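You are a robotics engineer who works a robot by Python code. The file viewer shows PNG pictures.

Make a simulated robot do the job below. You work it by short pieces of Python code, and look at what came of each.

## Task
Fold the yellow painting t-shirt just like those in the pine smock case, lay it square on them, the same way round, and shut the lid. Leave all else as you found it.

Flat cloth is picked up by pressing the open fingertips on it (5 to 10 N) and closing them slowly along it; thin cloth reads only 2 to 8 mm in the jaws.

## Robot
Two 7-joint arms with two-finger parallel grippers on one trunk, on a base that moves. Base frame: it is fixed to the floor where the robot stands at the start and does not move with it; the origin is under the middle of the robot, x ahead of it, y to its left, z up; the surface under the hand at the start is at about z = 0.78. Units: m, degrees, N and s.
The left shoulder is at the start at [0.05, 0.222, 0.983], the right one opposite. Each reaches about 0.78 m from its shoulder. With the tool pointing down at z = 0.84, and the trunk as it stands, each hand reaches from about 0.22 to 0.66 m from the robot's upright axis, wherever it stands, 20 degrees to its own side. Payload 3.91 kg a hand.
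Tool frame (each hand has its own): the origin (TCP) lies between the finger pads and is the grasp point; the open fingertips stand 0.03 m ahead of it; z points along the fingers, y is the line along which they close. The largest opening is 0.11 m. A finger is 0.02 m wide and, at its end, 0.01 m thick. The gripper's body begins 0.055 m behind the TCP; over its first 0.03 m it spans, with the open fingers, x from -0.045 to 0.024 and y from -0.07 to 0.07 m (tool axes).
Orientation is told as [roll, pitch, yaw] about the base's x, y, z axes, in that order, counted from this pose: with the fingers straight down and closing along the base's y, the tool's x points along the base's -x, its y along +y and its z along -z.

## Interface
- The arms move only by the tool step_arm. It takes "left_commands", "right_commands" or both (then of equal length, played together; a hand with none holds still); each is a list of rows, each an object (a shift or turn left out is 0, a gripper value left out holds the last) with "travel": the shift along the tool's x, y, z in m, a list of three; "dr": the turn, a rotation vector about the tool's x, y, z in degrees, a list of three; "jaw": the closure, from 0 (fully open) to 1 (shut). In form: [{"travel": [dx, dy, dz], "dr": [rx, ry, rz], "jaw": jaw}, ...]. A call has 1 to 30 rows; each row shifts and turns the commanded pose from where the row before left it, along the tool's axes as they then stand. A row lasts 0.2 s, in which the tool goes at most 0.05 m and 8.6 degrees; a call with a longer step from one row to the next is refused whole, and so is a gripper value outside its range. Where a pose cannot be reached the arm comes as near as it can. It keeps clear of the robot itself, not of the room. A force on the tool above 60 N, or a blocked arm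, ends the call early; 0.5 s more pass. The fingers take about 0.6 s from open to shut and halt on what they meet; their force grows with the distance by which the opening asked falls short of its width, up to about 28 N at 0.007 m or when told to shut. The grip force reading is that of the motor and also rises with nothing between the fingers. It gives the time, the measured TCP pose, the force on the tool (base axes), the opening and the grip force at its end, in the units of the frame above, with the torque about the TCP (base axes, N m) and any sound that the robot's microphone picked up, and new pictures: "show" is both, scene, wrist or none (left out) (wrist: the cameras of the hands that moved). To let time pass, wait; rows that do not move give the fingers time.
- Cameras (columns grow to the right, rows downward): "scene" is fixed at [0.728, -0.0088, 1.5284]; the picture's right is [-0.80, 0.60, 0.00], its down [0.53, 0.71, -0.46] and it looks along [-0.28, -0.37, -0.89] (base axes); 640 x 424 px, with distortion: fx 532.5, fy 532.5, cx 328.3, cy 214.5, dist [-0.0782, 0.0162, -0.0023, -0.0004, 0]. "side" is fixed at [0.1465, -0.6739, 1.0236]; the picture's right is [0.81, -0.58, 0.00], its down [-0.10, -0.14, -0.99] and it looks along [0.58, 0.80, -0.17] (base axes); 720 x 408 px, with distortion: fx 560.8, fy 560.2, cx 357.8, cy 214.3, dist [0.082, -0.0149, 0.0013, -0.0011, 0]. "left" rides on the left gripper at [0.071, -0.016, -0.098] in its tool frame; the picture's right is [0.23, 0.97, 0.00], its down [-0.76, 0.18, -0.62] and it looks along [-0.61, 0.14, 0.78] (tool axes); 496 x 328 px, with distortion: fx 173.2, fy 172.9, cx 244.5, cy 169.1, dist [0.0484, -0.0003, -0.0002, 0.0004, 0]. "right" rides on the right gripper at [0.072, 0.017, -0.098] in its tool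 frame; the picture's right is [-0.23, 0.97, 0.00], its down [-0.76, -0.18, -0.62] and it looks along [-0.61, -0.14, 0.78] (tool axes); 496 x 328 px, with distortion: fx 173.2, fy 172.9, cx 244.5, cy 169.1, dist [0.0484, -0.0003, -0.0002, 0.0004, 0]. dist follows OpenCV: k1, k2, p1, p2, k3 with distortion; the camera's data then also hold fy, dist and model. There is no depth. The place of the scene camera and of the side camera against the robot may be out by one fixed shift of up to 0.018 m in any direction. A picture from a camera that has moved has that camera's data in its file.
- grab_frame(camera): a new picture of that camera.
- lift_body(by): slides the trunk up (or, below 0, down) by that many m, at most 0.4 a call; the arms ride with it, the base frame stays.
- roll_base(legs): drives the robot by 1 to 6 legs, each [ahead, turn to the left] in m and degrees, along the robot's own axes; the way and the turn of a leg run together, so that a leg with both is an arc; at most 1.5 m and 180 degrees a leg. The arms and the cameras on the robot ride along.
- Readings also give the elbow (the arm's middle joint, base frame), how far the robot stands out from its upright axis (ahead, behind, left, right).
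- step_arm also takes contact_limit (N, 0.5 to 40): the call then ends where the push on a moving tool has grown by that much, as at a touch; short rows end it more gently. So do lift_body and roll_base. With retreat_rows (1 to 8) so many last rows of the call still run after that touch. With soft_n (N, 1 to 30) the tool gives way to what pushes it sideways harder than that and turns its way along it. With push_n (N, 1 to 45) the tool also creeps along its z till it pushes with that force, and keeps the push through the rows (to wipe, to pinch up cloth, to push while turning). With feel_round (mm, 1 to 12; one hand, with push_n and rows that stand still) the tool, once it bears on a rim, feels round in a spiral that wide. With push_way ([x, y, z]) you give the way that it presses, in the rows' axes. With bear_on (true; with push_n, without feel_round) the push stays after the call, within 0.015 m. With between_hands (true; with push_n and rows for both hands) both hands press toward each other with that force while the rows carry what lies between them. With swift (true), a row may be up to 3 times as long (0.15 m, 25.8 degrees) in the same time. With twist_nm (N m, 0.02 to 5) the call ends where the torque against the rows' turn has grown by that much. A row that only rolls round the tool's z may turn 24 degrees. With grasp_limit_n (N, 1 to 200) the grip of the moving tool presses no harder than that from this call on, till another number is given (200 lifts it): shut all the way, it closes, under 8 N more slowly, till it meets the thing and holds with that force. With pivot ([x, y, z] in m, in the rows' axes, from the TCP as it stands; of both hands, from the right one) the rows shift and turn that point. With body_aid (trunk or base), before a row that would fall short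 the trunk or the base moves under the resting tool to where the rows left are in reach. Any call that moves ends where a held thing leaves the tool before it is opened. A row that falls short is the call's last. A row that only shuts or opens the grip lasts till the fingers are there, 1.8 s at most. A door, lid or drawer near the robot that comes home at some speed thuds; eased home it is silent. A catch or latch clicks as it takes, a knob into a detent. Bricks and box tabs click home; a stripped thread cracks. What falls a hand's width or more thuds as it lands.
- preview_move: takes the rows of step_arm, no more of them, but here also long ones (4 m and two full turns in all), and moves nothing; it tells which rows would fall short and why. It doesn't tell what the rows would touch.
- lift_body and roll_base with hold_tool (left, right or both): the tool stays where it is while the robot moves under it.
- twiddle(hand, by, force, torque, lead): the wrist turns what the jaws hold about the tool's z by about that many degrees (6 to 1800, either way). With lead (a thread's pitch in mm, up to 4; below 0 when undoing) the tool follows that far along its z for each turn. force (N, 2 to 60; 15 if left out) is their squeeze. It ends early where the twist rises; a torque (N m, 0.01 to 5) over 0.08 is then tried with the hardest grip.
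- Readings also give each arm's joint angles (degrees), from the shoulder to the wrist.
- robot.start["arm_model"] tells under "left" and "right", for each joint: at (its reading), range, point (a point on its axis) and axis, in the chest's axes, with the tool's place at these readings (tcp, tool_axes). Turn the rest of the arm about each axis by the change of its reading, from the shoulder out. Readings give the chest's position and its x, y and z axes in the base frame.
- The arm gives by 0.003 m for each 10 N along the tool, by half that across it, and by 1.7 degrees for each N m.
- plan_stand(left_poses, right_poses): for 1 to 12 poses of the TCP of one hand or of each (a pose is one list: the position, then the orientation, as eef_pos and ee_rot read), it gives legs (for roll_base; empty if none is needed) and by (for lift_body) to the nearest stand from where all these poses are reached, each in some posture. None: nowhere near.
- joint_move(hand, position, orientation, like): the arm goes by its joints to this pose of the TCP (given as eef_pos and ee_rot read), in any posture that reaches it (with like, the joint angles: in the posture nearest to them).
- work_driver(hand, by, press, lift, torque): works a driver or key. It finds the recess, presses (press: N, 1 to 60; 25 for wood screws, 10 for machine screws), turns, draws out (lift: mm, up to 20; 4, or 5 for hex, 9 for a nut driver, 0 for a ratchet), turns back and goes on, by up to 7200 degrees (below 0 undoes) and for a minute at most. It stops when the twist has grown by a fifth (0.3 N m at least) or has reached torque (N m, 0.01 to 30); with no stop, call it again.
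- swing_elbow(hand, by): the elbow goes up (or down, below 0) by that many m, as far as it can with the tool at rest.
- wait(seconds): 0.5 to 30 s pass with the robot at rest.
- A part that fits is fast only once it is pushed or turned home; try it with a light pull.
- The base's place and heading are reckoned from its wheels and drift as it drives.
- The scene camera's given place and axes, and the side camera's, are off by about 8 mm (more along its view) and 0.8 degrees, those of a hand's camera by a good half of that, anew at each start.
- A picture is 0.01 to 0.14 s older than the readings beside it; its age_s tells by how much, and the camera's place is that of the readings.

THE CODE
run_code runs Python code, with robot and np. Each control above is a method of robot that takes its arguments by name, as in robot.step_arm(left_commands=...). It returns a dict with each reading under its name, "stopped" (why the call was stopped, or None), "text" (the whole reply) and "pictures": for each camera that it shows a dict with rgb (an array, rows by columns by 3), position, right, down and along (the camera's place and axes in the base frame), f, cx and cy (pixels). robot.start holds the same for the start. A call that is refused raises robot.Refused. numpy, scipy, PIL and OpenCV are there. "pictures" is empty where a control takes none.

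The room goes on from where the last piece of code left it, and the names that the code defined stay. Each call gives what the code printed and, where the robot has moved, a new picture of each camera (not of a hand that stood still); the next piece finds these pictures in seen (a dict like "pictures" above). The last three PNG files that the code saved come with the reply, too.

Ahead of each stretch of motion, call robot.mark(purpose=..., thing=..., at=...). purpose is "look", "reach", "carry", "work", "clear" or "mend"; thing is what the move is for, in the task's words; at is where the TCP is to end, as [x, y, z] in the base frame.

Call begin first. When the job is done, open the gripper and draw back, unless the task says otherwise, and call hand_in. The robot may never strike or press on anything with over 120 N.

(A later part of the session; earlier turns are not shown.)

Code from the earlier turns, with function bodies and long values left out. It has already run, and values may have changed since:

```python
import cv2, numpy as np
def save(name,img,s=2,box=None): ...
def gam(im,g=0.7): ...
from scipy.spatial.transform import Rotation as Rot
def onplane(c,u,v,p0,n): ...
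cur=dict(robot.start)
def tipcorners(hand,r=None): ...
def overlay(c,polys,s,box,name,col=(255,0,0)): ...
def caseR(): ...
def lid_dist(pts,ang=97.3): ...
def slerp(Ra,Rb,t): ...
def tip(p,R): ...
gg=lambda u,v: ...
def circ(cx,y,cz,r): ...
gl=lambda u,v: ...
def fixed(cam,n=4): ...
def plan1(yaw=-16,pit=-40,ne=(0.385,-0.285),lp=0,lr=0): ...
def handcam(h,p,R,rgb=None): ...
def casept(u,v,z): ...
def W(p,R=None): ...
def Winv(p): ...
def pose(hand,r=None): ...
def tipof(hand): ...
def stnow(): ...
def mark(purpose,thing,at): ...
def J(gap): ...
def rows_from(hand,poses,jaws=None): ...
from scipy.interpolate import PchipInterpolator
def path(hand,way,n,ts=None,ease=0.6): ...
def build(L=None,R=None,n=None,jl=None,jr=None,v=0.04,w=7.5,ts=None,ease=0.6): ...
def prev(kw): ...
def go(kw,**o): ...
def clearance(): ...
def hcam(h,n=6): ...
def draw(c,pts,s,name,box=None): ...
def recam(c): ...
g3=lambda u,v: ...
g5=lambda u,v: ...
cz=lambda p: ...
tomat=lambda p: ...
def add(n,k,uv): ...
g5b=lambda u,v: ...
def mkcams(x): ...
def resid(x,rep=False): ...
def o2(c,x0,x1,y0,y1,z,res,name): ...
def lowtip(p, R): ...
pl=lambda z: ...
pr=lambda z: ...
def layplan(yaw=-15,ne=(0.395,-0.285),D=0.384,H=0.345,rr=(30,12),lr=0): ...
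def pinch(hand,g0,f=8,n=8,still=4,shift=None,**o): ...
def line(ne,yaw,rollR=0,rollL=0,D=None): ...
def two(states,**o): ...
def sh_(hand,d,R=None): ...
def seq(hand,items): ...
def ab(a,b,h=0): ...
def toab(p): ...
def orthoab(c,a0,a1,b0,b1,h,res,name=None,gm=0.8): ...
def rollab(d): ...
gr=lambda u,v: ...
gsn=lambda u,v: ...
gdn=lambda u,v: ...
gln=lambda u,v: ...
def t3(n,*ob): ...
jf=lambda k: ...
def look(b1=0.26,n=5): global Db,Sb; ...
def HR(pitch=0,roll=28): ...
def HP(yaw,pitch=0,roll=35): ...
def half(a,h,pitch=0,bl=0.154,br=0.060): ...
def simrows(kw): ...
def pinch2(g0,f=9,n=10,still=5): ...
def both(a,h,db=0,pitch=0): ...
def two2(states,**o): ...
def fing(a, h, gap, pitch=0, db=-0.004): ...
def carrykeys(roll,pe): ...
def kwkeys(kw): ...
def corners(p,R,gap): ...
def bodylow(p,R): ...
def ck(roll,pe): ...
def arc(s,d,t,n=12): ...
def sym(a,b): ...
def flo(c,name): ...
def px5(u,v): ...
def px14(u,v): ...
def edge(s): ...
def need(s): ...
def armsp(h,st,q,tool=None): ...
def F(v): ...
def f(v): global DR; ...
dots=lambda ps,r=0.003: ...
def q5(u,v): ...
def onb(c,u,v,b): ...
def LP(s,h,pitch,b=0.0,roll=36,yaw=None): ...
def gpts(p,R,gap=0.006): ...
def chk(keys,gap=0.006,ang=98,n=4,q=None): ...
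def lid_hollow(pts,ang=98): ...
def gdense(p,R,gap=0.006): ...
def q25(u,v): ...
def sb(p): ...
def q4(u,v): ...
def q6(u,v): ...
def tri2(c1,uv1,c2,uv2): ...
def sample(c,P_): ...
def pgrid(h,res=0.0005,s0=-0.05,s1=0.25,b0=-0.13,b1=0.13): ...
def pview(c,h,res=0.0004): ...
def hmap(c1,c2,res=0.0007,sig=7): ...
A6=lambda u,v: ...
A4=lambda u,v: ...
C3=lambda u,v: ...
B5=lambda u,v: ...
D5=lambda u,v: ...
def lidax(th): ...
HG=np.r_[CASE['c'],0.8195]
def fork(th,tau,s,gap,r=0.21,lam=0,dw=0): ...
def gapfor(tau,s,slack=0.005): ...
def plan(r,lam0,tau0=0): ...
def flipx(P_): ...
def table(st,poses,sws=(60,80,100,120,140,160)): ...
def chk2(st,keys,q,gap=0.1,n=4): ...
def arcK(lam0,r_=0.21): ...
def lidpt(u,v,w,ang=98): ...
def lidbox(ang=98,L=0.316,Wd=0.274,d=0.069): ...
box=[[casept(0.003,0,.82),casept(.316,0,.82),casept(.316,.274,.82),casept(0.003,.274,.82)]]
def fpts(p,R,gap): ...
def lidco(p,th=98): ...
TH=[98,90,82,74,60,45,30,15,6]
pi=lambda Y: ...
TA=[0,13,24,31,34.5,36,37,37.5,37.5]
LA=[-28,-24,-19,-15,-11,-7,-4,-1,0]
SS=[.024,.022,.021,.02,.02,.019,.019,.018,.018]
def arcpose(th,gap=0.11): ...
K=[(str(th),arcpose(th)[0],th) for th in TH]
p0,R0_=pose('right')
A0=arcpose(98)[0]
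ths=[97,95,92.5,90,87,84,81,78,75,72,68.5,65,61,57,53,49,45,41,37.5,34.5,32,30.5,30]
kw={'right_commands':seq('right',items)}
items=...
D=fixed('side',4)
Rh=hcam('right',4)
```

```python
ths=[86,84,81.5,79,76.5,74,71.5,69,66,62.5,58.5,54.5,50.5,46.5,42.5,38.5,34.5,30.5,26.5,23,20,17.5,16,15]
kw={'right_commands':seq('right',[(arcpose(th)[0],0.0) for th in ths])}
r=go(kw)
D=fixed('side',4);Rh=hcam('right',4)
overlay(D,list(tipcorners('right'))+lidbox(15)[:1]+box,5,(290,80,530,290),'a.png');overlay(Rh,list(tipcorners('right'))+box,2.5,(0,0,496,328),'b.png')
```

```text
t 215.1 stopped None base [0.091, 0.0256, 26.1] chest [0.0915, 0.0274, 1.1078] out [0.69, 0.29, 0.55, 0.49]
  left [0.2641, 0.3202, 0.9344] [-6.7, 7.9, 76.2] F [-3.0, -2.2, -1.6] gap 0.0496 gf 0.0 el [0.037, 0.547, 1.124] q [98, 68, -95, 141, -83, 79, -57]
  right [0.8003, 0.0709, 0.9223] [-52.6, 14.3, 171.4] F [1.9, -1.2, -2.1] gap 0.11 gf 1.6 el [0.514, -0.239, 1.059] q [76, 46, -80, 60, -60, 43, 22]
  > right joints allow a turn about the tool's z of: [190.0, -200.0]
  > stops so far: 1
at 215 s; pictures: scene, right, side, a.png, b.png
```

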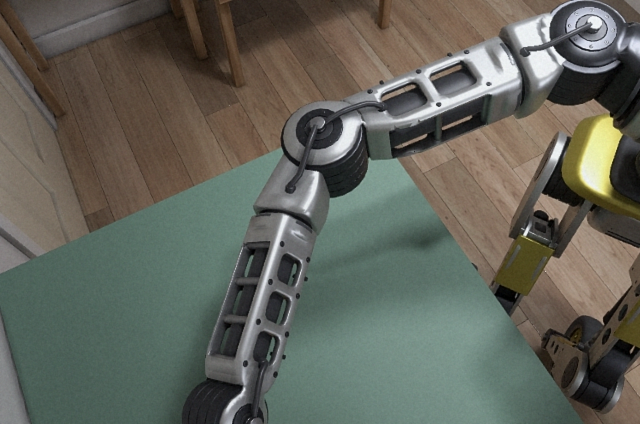

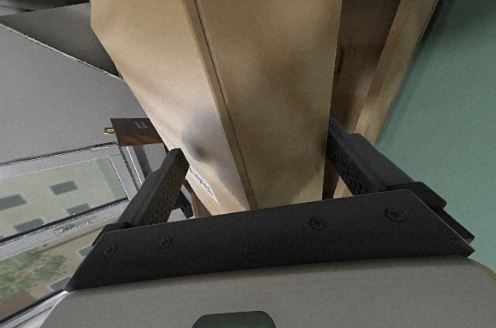

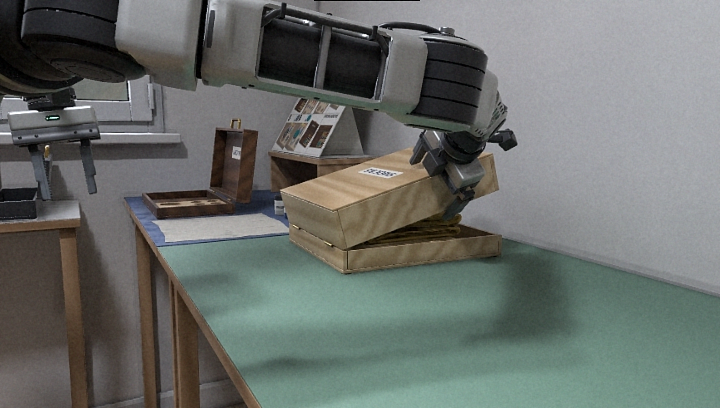

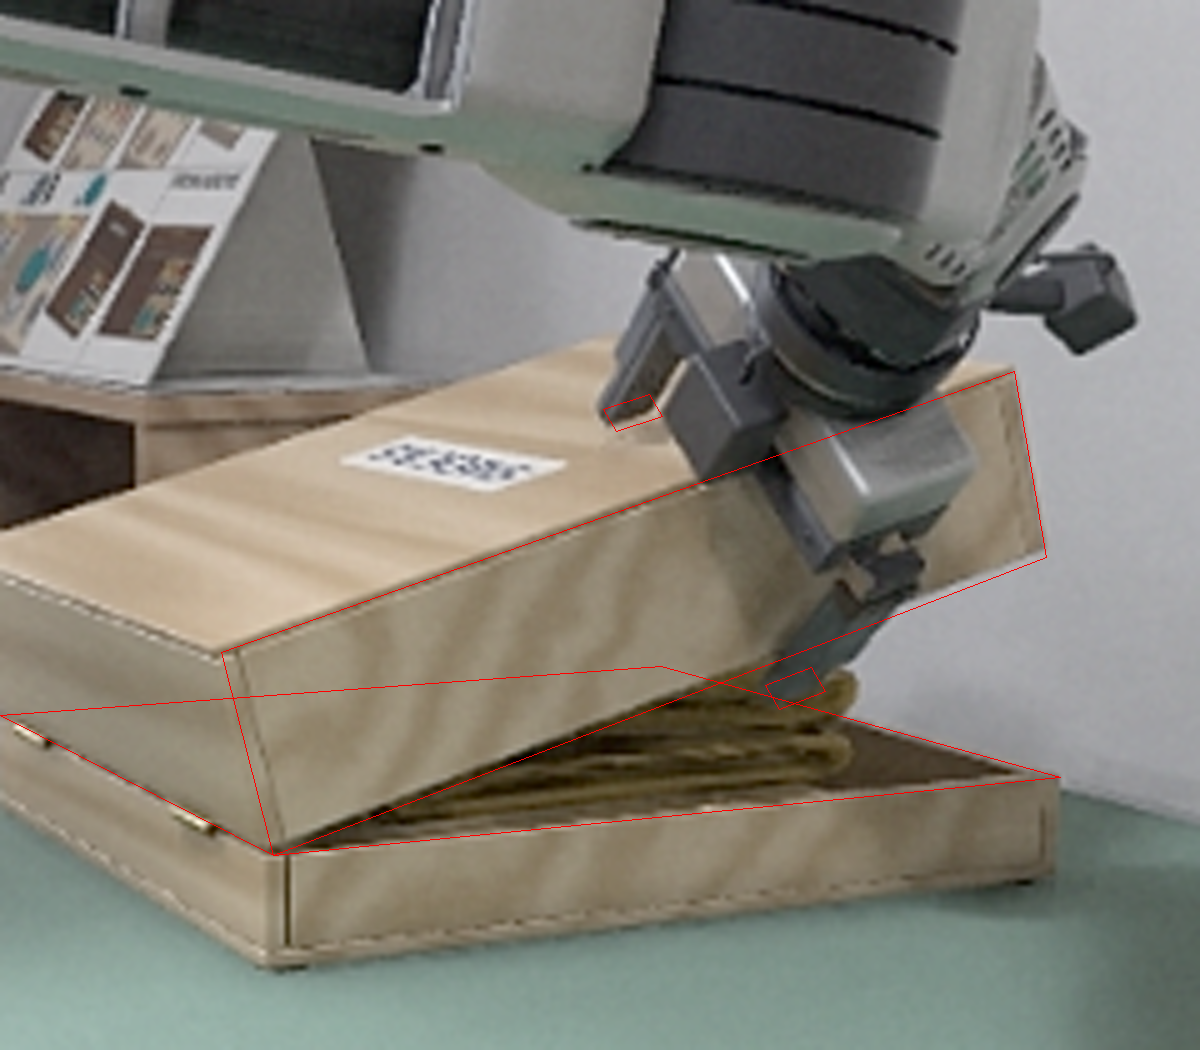

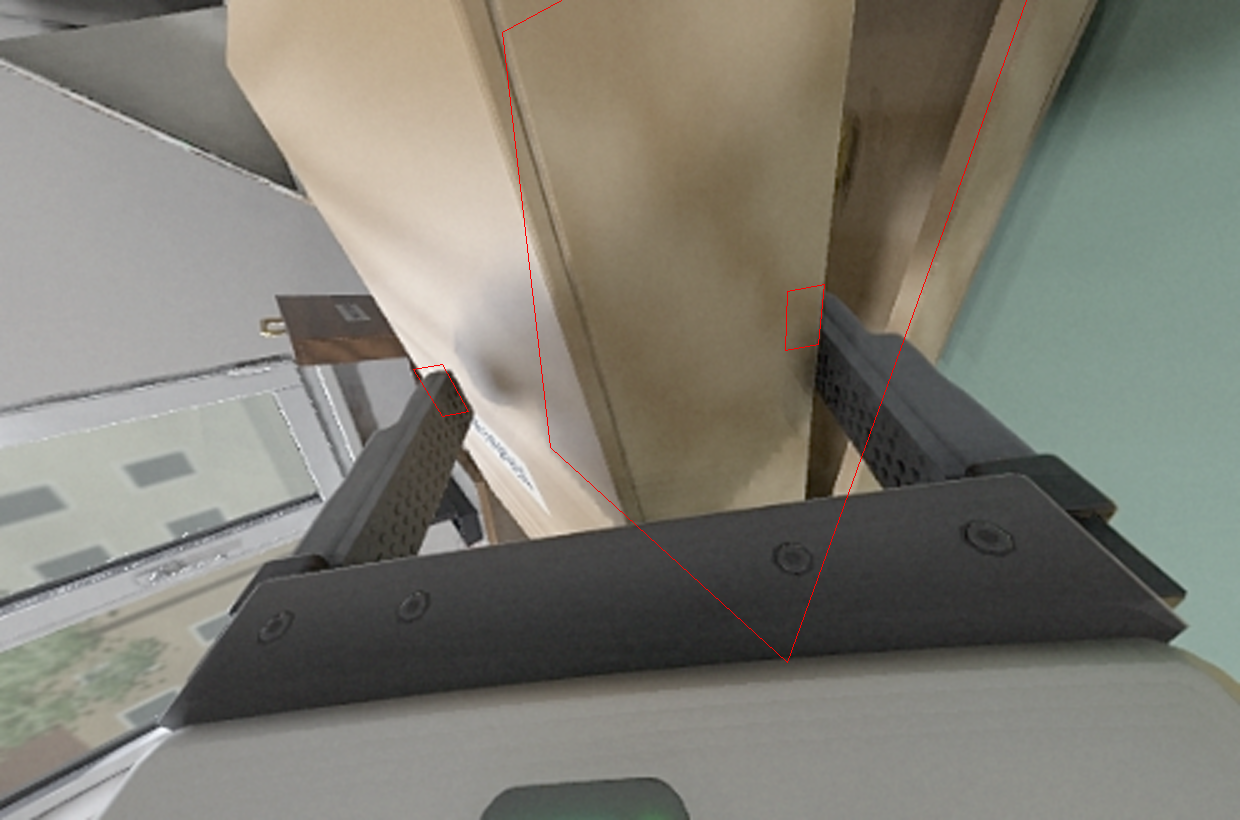

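```python
print(cur['clock'],lidco(tipof('right'),15))
tau=42;t=np.radians(tau);h0=0.0022
def endp(s_):
    th=np.degrees((h0+max(s_,0)/np.sin(t))/0.21);P_=fork(th,tau,max(s_,0),0.11,0.21,0)
    if s_<0:
        eu,ev,ew=lidax(th);y=np.sin(t)*ev+np.cos(t)*ew;P_=(P_[0]+y*s_/np.tan(t),P_[1])
    return P_
items=[(fork(th,ta,s_,0.11,0.21,0),0.0) for th,ta,s_ in ((14.3,37.6,.018),(12.8,38.2,.0172),(11,39,.016),(9.2,40,.0148),(7.6,41,.0135),(6.2,41.7,.012))]
items+=[(endp(s_),0.0) for s_ in (0.011,0.009,0.007,0.0055,0.004,0.0028,0.0016,0.0005,-0.0006,-0.0018,-0.003,-0.0045)]
for P_,j in items[5::2]:
    c=corners(*P_,0.11).reshape(-1,3);c=np.array([lidco(p,0) for p in c]);lo=c[np.argsort(c[:,2])[:4]];print(np.round(lo[:,1:],4).tolist(),'upper',c[np.argsort(c[:,2])[4]][1:])
kw={'right_commands':seq('right',items)};prev(kw)
```

```text
215.1 [0.2107 0.0474 0.0317]
[[0.0023, 0.0062], [0.0023, 0.0084], [0.009, 0.0137], [0.009, 0.0158]] upper [0.0821 0.0953]
[[-0.0, 0.0015], [-0.0, 0.003], [0.0067, 0.0089], [0.0067, 0.0104]] upper [0.0803 0.0904]
[[-0.0026, -0.0012], [-0.0026, -0.0002], [0.0041, 0.0062], [0.0041, 0.0072]] upper [0.0777 0.0879]
[[-0.0046, -0.0032], [-0.0046, -0.0026], [0.0021, 0.0042], [0.0021, 0.0048]] upper [0.0757 0.0859]
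[[-0.0063, -0.005], [-0.0063, -0.0047], [0.0004, 0.0025], [0.0004, 0.0028]] upper [0.074  0.0842]
[[-0.008, -0.0068], [-0.008, -0.0066], [-0.0013, 0.0006], [-0.0013, 0.0008]] upper [0.0723 0.0824]
[[-0.01, -0.009], [-0.01, -0.0088], [-0.0033, -0.0016], [-0.0033, -0.0014]] upper [0.0703 0.0801]
18 rows: every row is in reach
at 215 s; pictures: scene, side
```

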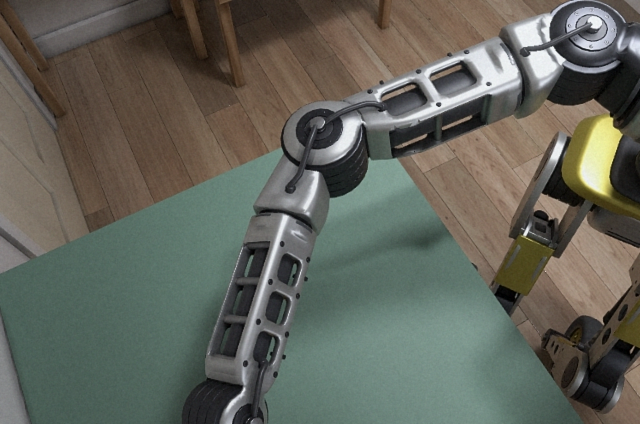

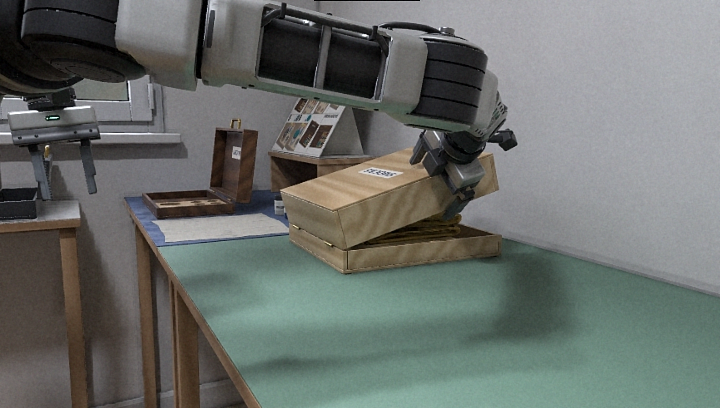

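```python
assert abs(cur['clock']-215.1)<0.2
mark('work','lid of the pine smock case',items[-1][0][0])
r=go(kw)
D=fixed('side',8);Rh=hcam('right',6)
save('a.png',gam(D['rgb'],0.8),5,(275,130,530,290));save('b.png',gam(Rh['rgb']),2.5)
```

```text
t 219.0 stopped None base [0.0911, 0.0256, 26.1] chest [0.0907, 0.0281, 1.1079] out [0.71, 0.29, 0.55, 0.46]
  left [0.2635, 0.3208, 0.9342] [-6.8, 8.0, 76.2] F [-3.0, -1.8, -1.9] gap 0.0496 gf 0.0 el [0.037, 0.547, 1.124] q [98, 68, -95, 141, -83, 79, -57]
  right [0.8169, 0.062, 0.888] [-49.1, 1.0, 170.8] F [4.0, 7.8, 9.9] gap 0.1074 gf 0.1 el [0.524, -0.181, 1.051] q [76, 35, -78, 34, -54, 60, 17]
  > right joints allow a turn about the tool's z of: [160.0, -190.0]
  > stops so far: 1
at 219 s; pictures: scene, right, side, a.png, b.png
```

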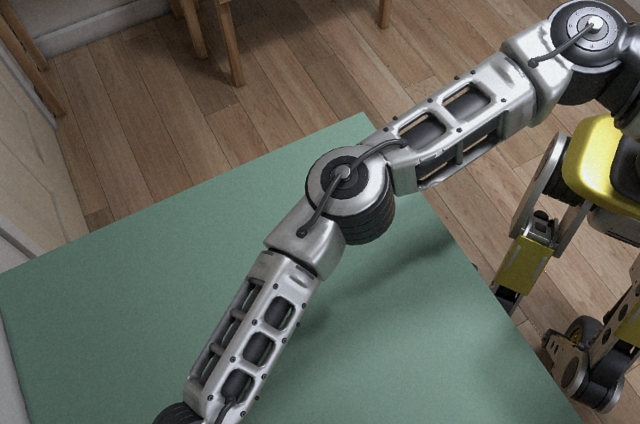

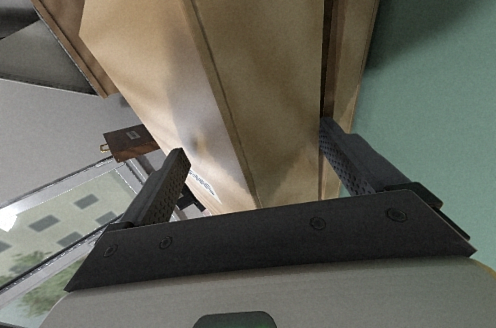

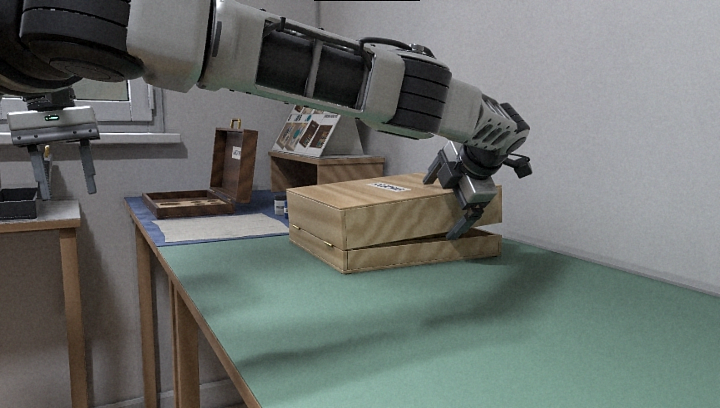

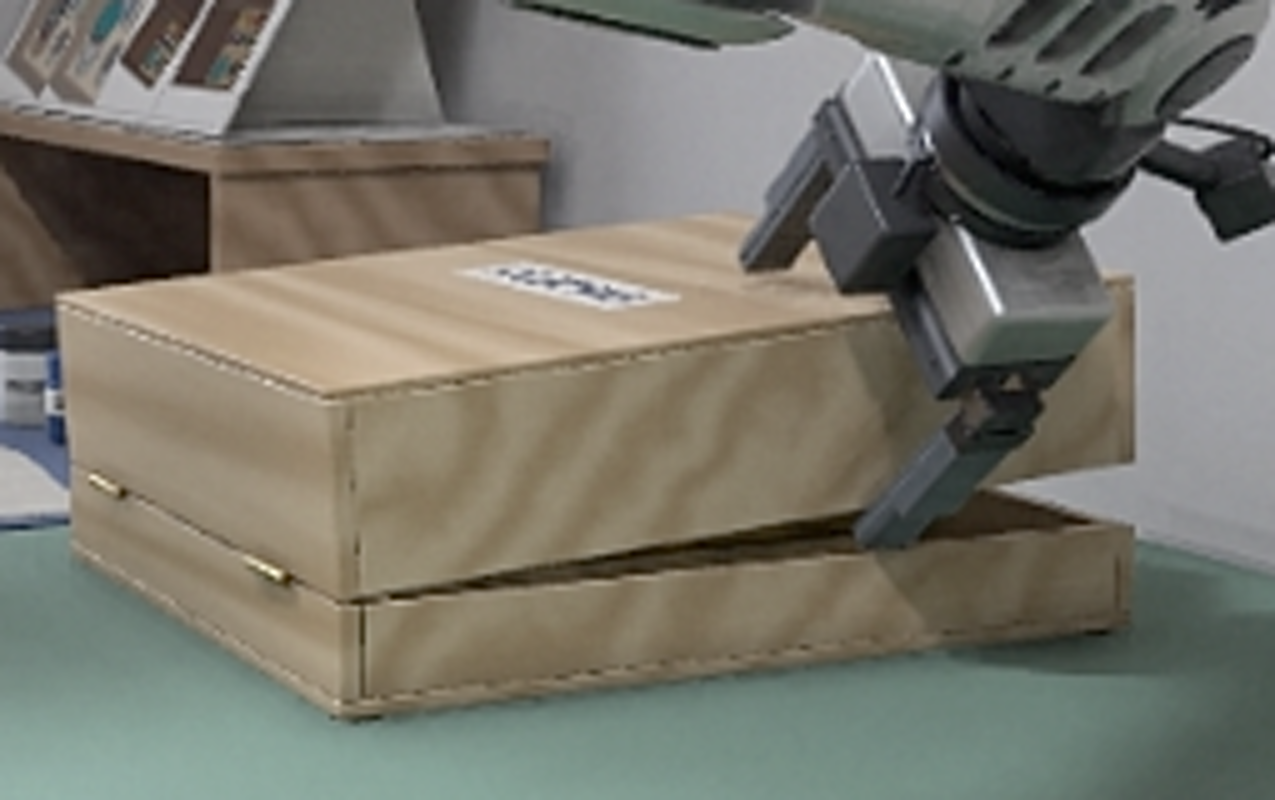

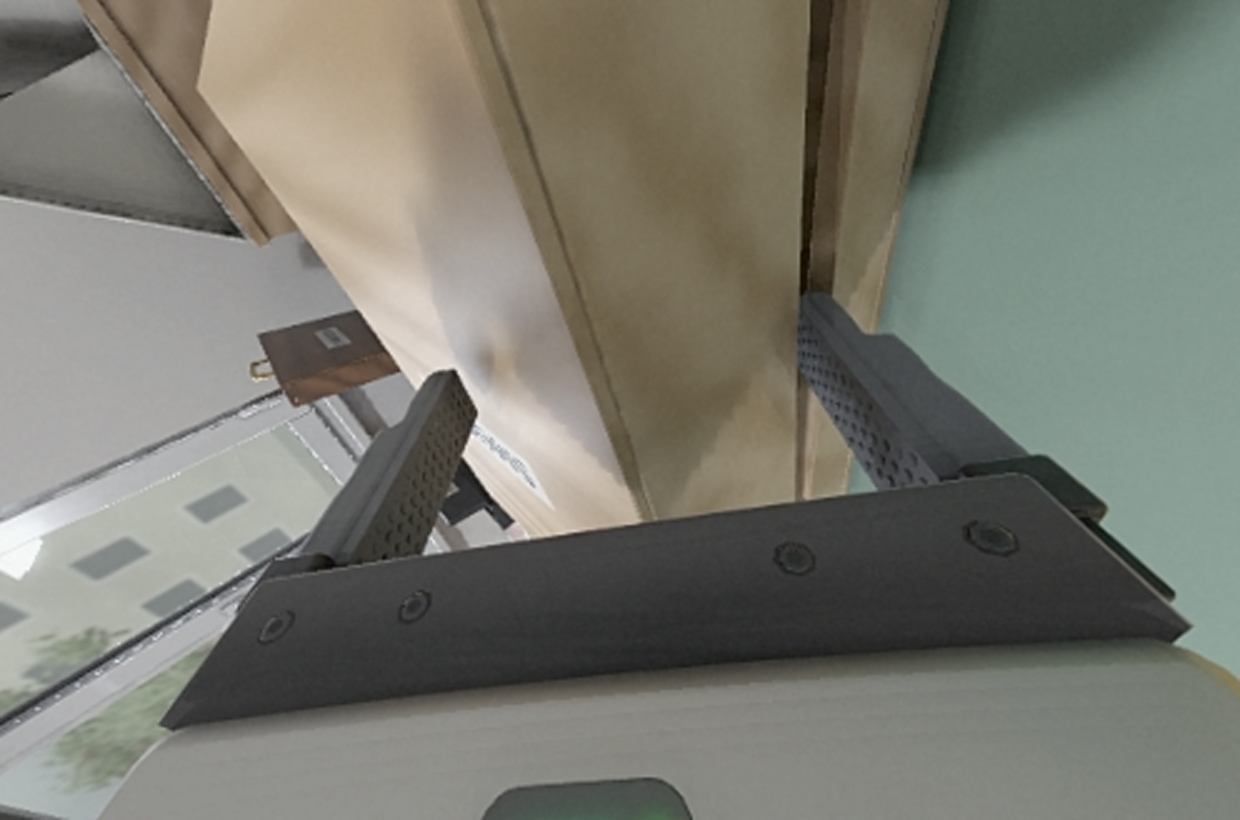

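```python
CMD=items[-1][0];p,R=pose('right')
print(cur['clock'],'measured-commanded',np.round(lidco(p,0)-lidco(CMD[0],0),4),np.degrees(Rot.from_matrix(R@CMD[1].T).as_rotvec()))
c=np.array([lidco(q_,0) for q_ in tipcorners('right').reshape(-1,3)]);print(c[np.argsort(c[:,2])])
def q5b(u,v): return (275+(u+.5)/5-.5,130+(v+.5)/5-.5)
ev=caseR()[:,1]
for nm,uv in (('lid front rim',(1133,462)),('base front rim',(1132,526)),('base NR',(340,604)),('base foot FR',(1100,633))):
    print(nm,lidco(onplane(D,*q5b(*uv),HG,ev),0))
for nm,uvs in (('lid rim',((808,2),(803,200),(798,400))),('base rim outer',((860,2),(841,200),(808,480))),('base bottom',((948,2),(900,220)))):
    print(nm,[lidco(onplane(Rh,*q25(*uv),HG,ev),0).tolist() for uv in uvs])
overlay(Rh,list(tipcorners('right'))+box,7,(290,70,400,200),'a.png');overlay(D,list(tipcorners('right'))+box,14,(425,205,510,265),'b.png')
```

```text
219.0 measured-commanded [-0.0004  0.0062  0.0091] [ 1.0104 -0.5904  0.1637]
[[ 0.2002 -0.0017  0.0005]
 [ 0.2202 -0.0016  0.0009]
 [ 0.2001  0.0049  0.0081]
 [ 0.22    0.0049  0.0085]
 [ 0.1985  0.0752  0.0893]
 [ 0.2184  0.0752  0.0896]
 [ 0.1983  0.0817  0.0968]
 [ 0.2183  0.0818  0.0972]]
lid front rim [ 0.3139 -0.      0.0247]
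base front rim [ 0.3148 -0.      0.001 ]
base NR [ 0.0002 -0.      0.0012]
base foot FR [ 0.3025  0.     -0.0378]
lid rim [[0.2802, 0.0, 0.0129], [0.2451, 0.0, 0.0093], [0.1801, -0.0, 0.0045]]
base rim outer [[0.2778, -0.0, -0.0064], [0.2393, 0.0, -0.0093], [0.1296, -0.0, -0.0074]]
base bottom [[0.2721, -0.0, -0.0498], [0.2207, 0.0, -0.0495]]
at 219 s; pictures: a.png, b.png
```

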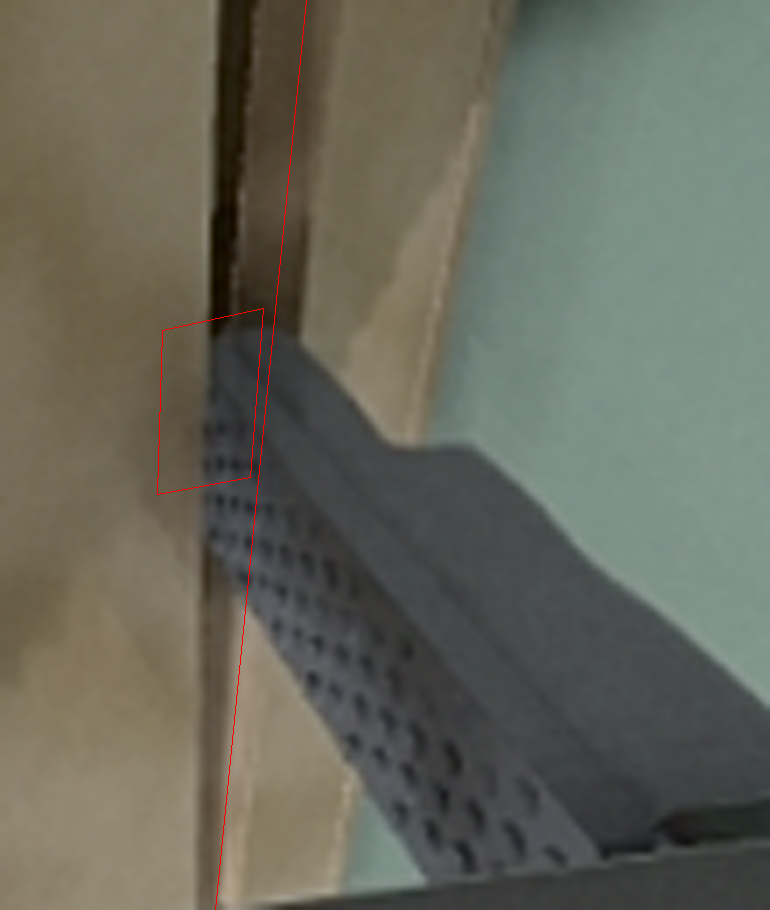

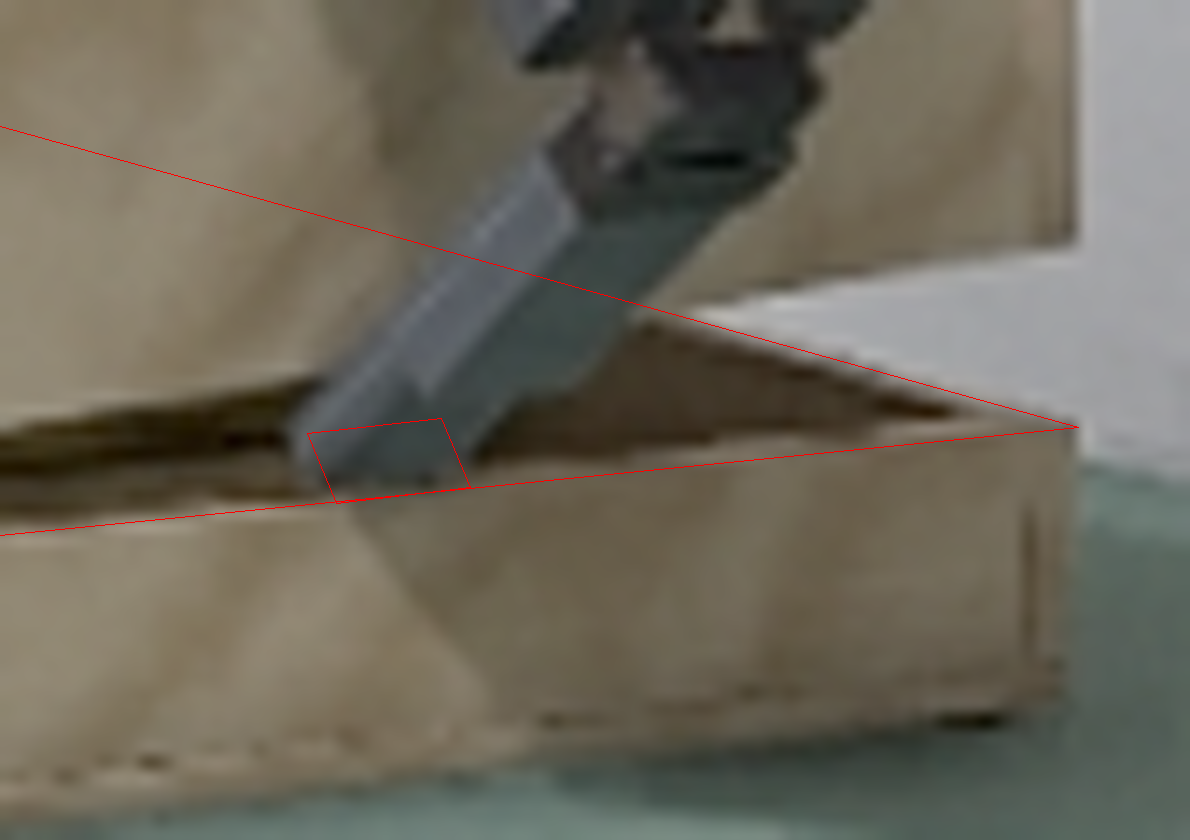

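```python
def rows_cmd(start,poses,jaw=None):
    p,R=start;rows=[]
    for q_,Q in poses:
        row={'travel':(R.T@(q_-p)).tolist(),'dr':np.degrees(Rot.from_matrix(R.T@Q).as_rotvec()).tolist()}
        if jaw is not None: row['jaw']=jaw
        rows.append(row);p,R=q_,Q
    return rows
RE=CMD[1];eu0,ev0,ew0=lidax(0);yv=RE[:,1]*np.sign(RE[2,1])
def atT1(v,w,u=0.21): return (HG+u*eu0+v*ev0+w*ew0+0.055*yv-0.03*RE[:,2],RE)
print(np.round(lidco(CMD[0]+0.03*RE[:,2]-0.055*yv,0),4))
Tp=[(-0.001,0.002),(0.0015,0.006),(0.003,0.0098),(0.0025,0.0108),(0.001,0.0108),(-0.0002,0.0102),(-0.0012,0.009),(-0.002,0.008)]
ps=[atT1(*t_) for t_ in Tp]
mark('mend','lid of the pine smock case',ps[-1][0])
r=go({'right_commands':rows_cmd(CMD,ps)});CMD=ps[-1]
p,R=pose('right');print('measured-commanded',np.round(lidco(p,0)-lidco(CMD[0],0),4))
c=np.array([lidco(q_,0) for q_ in tipcorners('right').reshape(-1,3)]);print(c[np.argsort(c[:,2])][:4])
D=fixed('side',8);Rh=hcam('right',6)
save('c.png',gam(D['rgb'],0.8),5,(275,130,530,290))
overlay(Rh,list(tipcorners('right'))+box,7,(290,70,400,200),'a.png');overlay(D,list(tipcorners('right'))+box,14,(425,205,510,265),'b.png')
```

```text
[ 0.21   -0.0033 -0.0015]
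t 220.8 stopped None base [0.091, 0.0256, 26.1] chest [0.0915, 0.0275, 1.1079] out [0.71, 0.29, 0.55, 0.46]
  left [0.2641, 0.3203, 0.9344] [-6.8, 7.9, 76.2] F [-2.9, -1.4, -1.6] gap 0.0496 gf 0.1 el [0.037, 0.547, 1.124] q [98, 68, -95, 141, -83, 79, -57]
  right [0.8169, 0.0573, 0.8893] [-47.7, 0.7, 170.7] F [0.7, 0.6, -2.0] gap 0.1099 gf 0.7 el [0.525, -0.183, 1.054] q [77, 35, -79, 35, -55, 60, 19]
  > right joints allow a turn about the tool's z of: [160.0, -190.0]
  > stops so far: 1
measured-commanded [0.0003 0.0002 0.0009]
[[ 0.2006 -0.0088  0.0015]
 [ 0.2206 -0.0088  0.0017]
 [ 0.2005 -0.0021  0.0088]
 [ 0.2205 -0.002   0.0091]]
at 221 s; pictures: scene, right, side, c.png, a.png, b.png
```

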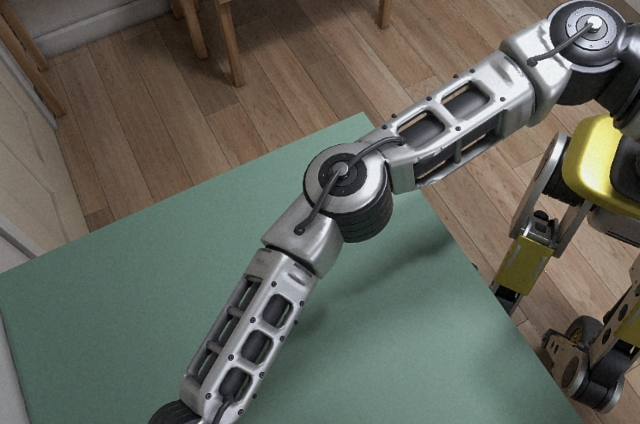

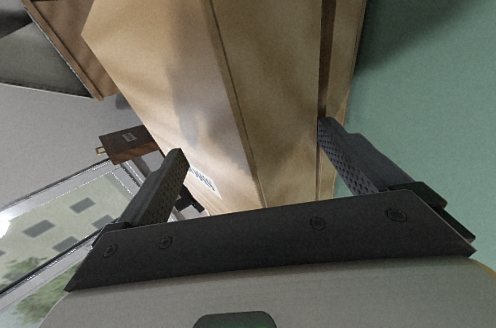

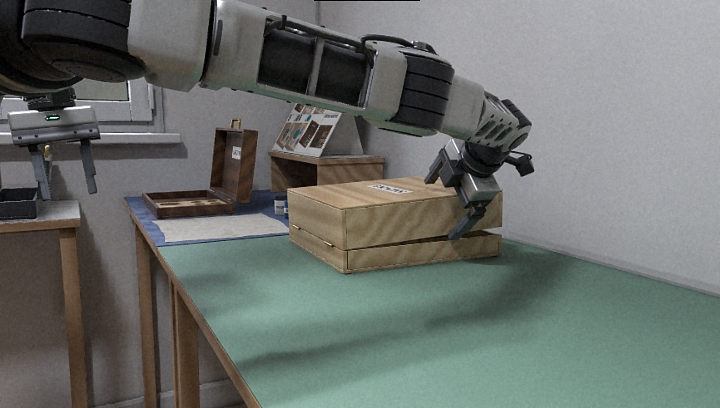

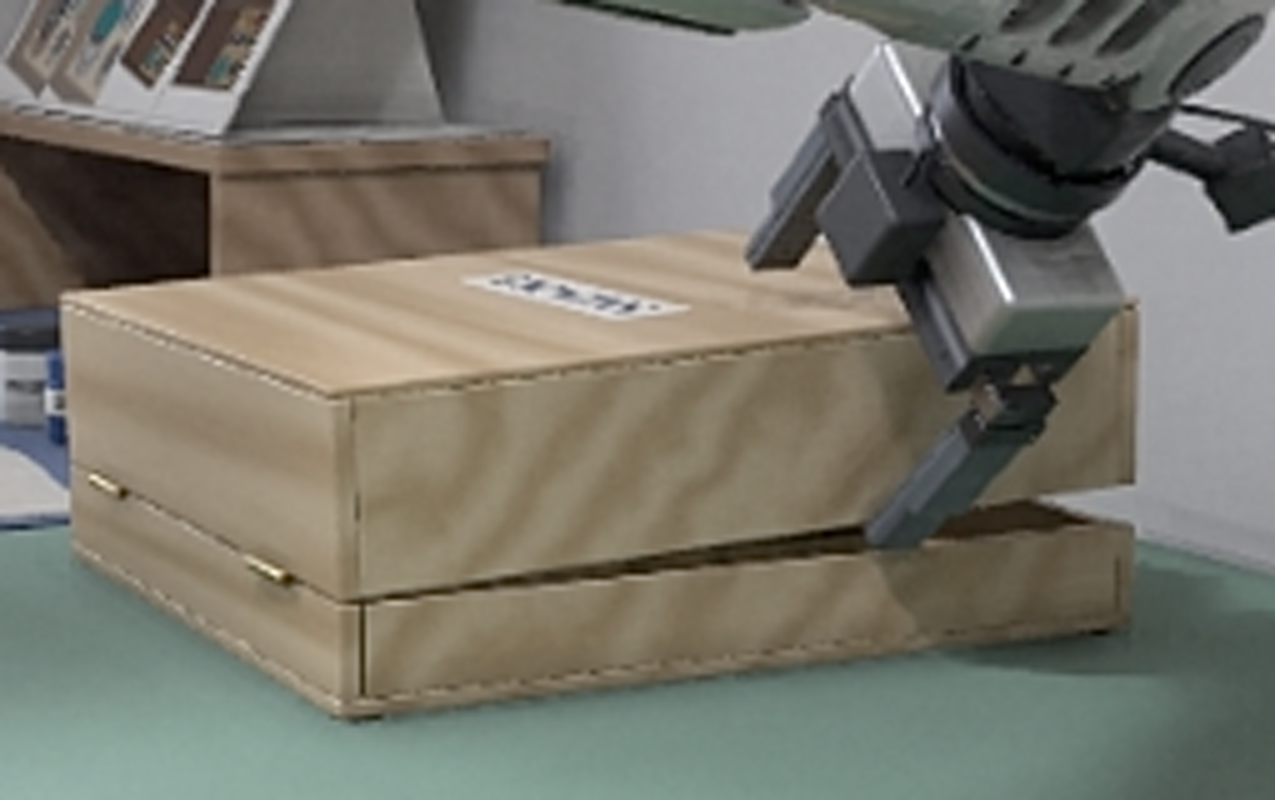

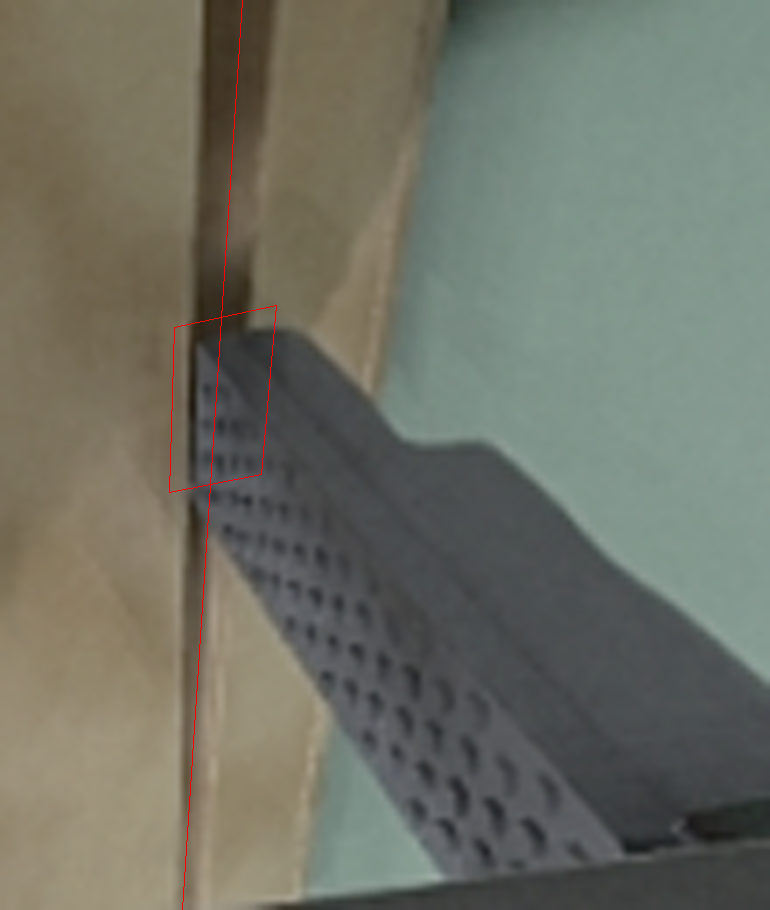

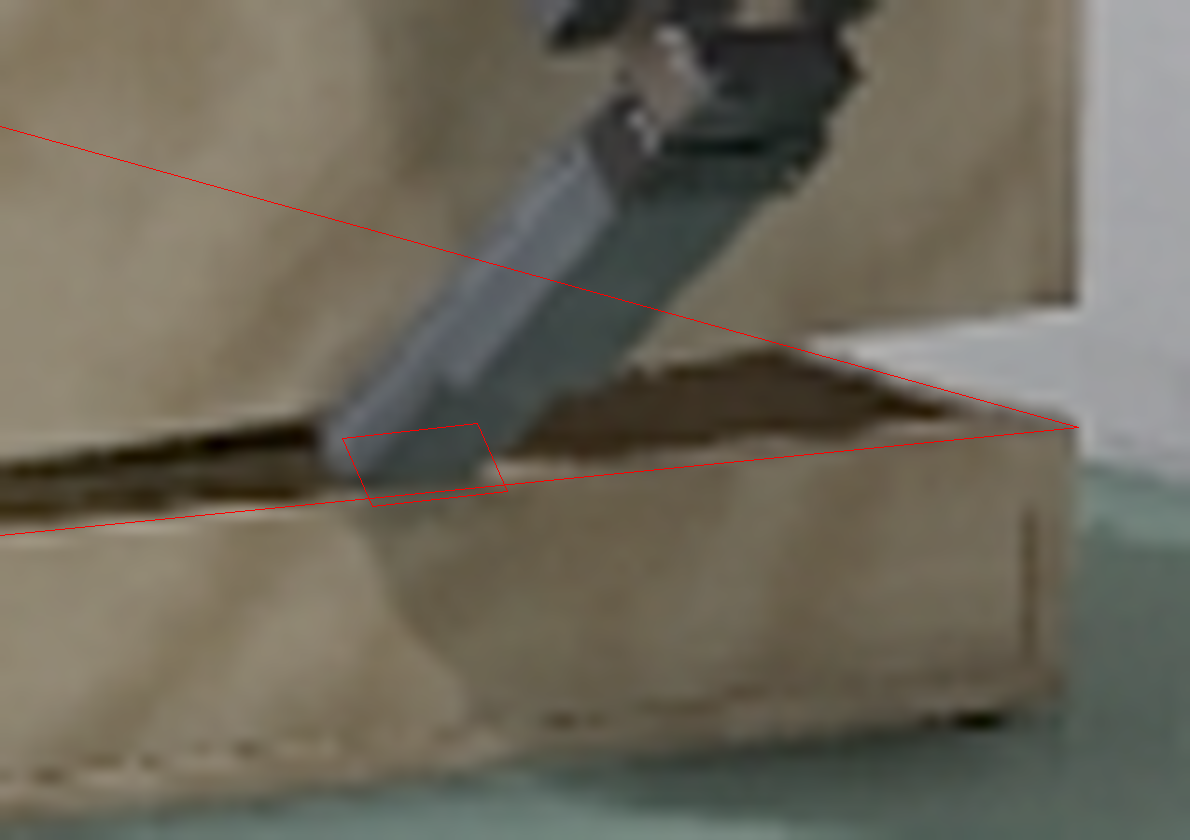

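```python
Tp=[(-0.0021,0.007),(-0.0023,0.0056),(-0.0025,0.0044),(-0.0029,0.0035),(-0.0035,0.0028),(-0.0042,0.0021),(-0.005,0.0014),(-0.006,0.0007),(-0.0075,0.0),(-0.010,-0.001)]
ps=[atT1(*t_) for t_ in Tp]
mark('work','lid of the pine smock case',ps[-1][0])
r=go({'right_commands':rows_cmd(CMD,ps)});CMD=ps[-1]
print(r['text'][-400:])
p,R=pose('right');print('measured-commanded',np.round(lidco(p,0)-lidco(CMD[0],0),4))
D=fixed('side',10);Rh=hcam('right',6)
save('a.png',gam(D['rgb'],0.8),5,(275,130,530,290));save('b.png',gam(Rh['rgb']),2.5);save('c.png',gam(D['rgb']),14,(425,205,510,265))
```

```text
t 223.1 stopped None base [0.091, 0.0256, 26.1] chest [0.0912, 0.0274, 1.1078] out [0.71, 0.29, 0.55, 0.47]
  left [0.264, 0.3202, 0.9344] [-6.8, 7.9, 76.2] F [-2.9, -1.1, -1.6] gap 0.0496 gf 0.0 el [0.037, 0.547, 1.124] q [98, 68, -95, 141, -83, 79, -57]
  right [0.8147, 0.0496, 0.8809] [-47.8, 0.7, 170.7] F [0.9, 0.2, 0.3] gap 0.1095 gf 0.0 el [0.523, -0.19, 1.05] q [76, 37, -78, 36, -54, 60, 18]
  > right joints allow a turn about the tool's z of: [160.0, -190.0]
  > stops so far: 1
 -78.3, 36.0, -54.3, 59.7, 18.1]
right_elbow: [0.523, -0.19, 1.05]
right joints allow a turn about the tool's z of: [160.0, -190.0]
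trunk travel left (down, up): [-0.35, 0.132]
robot x, y, heading: [0.091, 0.0256, 26.1]
stands out: [0.71, 0.29, 0.55, 0.47]
chest position: [0.0912, 0.0274, 1.1078]
chest axes: [[0.8996, 0.4367, 0.0001], [-0.4367, 0.8996, 0.0001], [0.0, -0.0001, 1.0]]
stops so far: 1
measured-commanded [-0.0006  0.0003  0.0015]
at 223 s; pictures: scene, right, side, a.png, b.png, c.png
```

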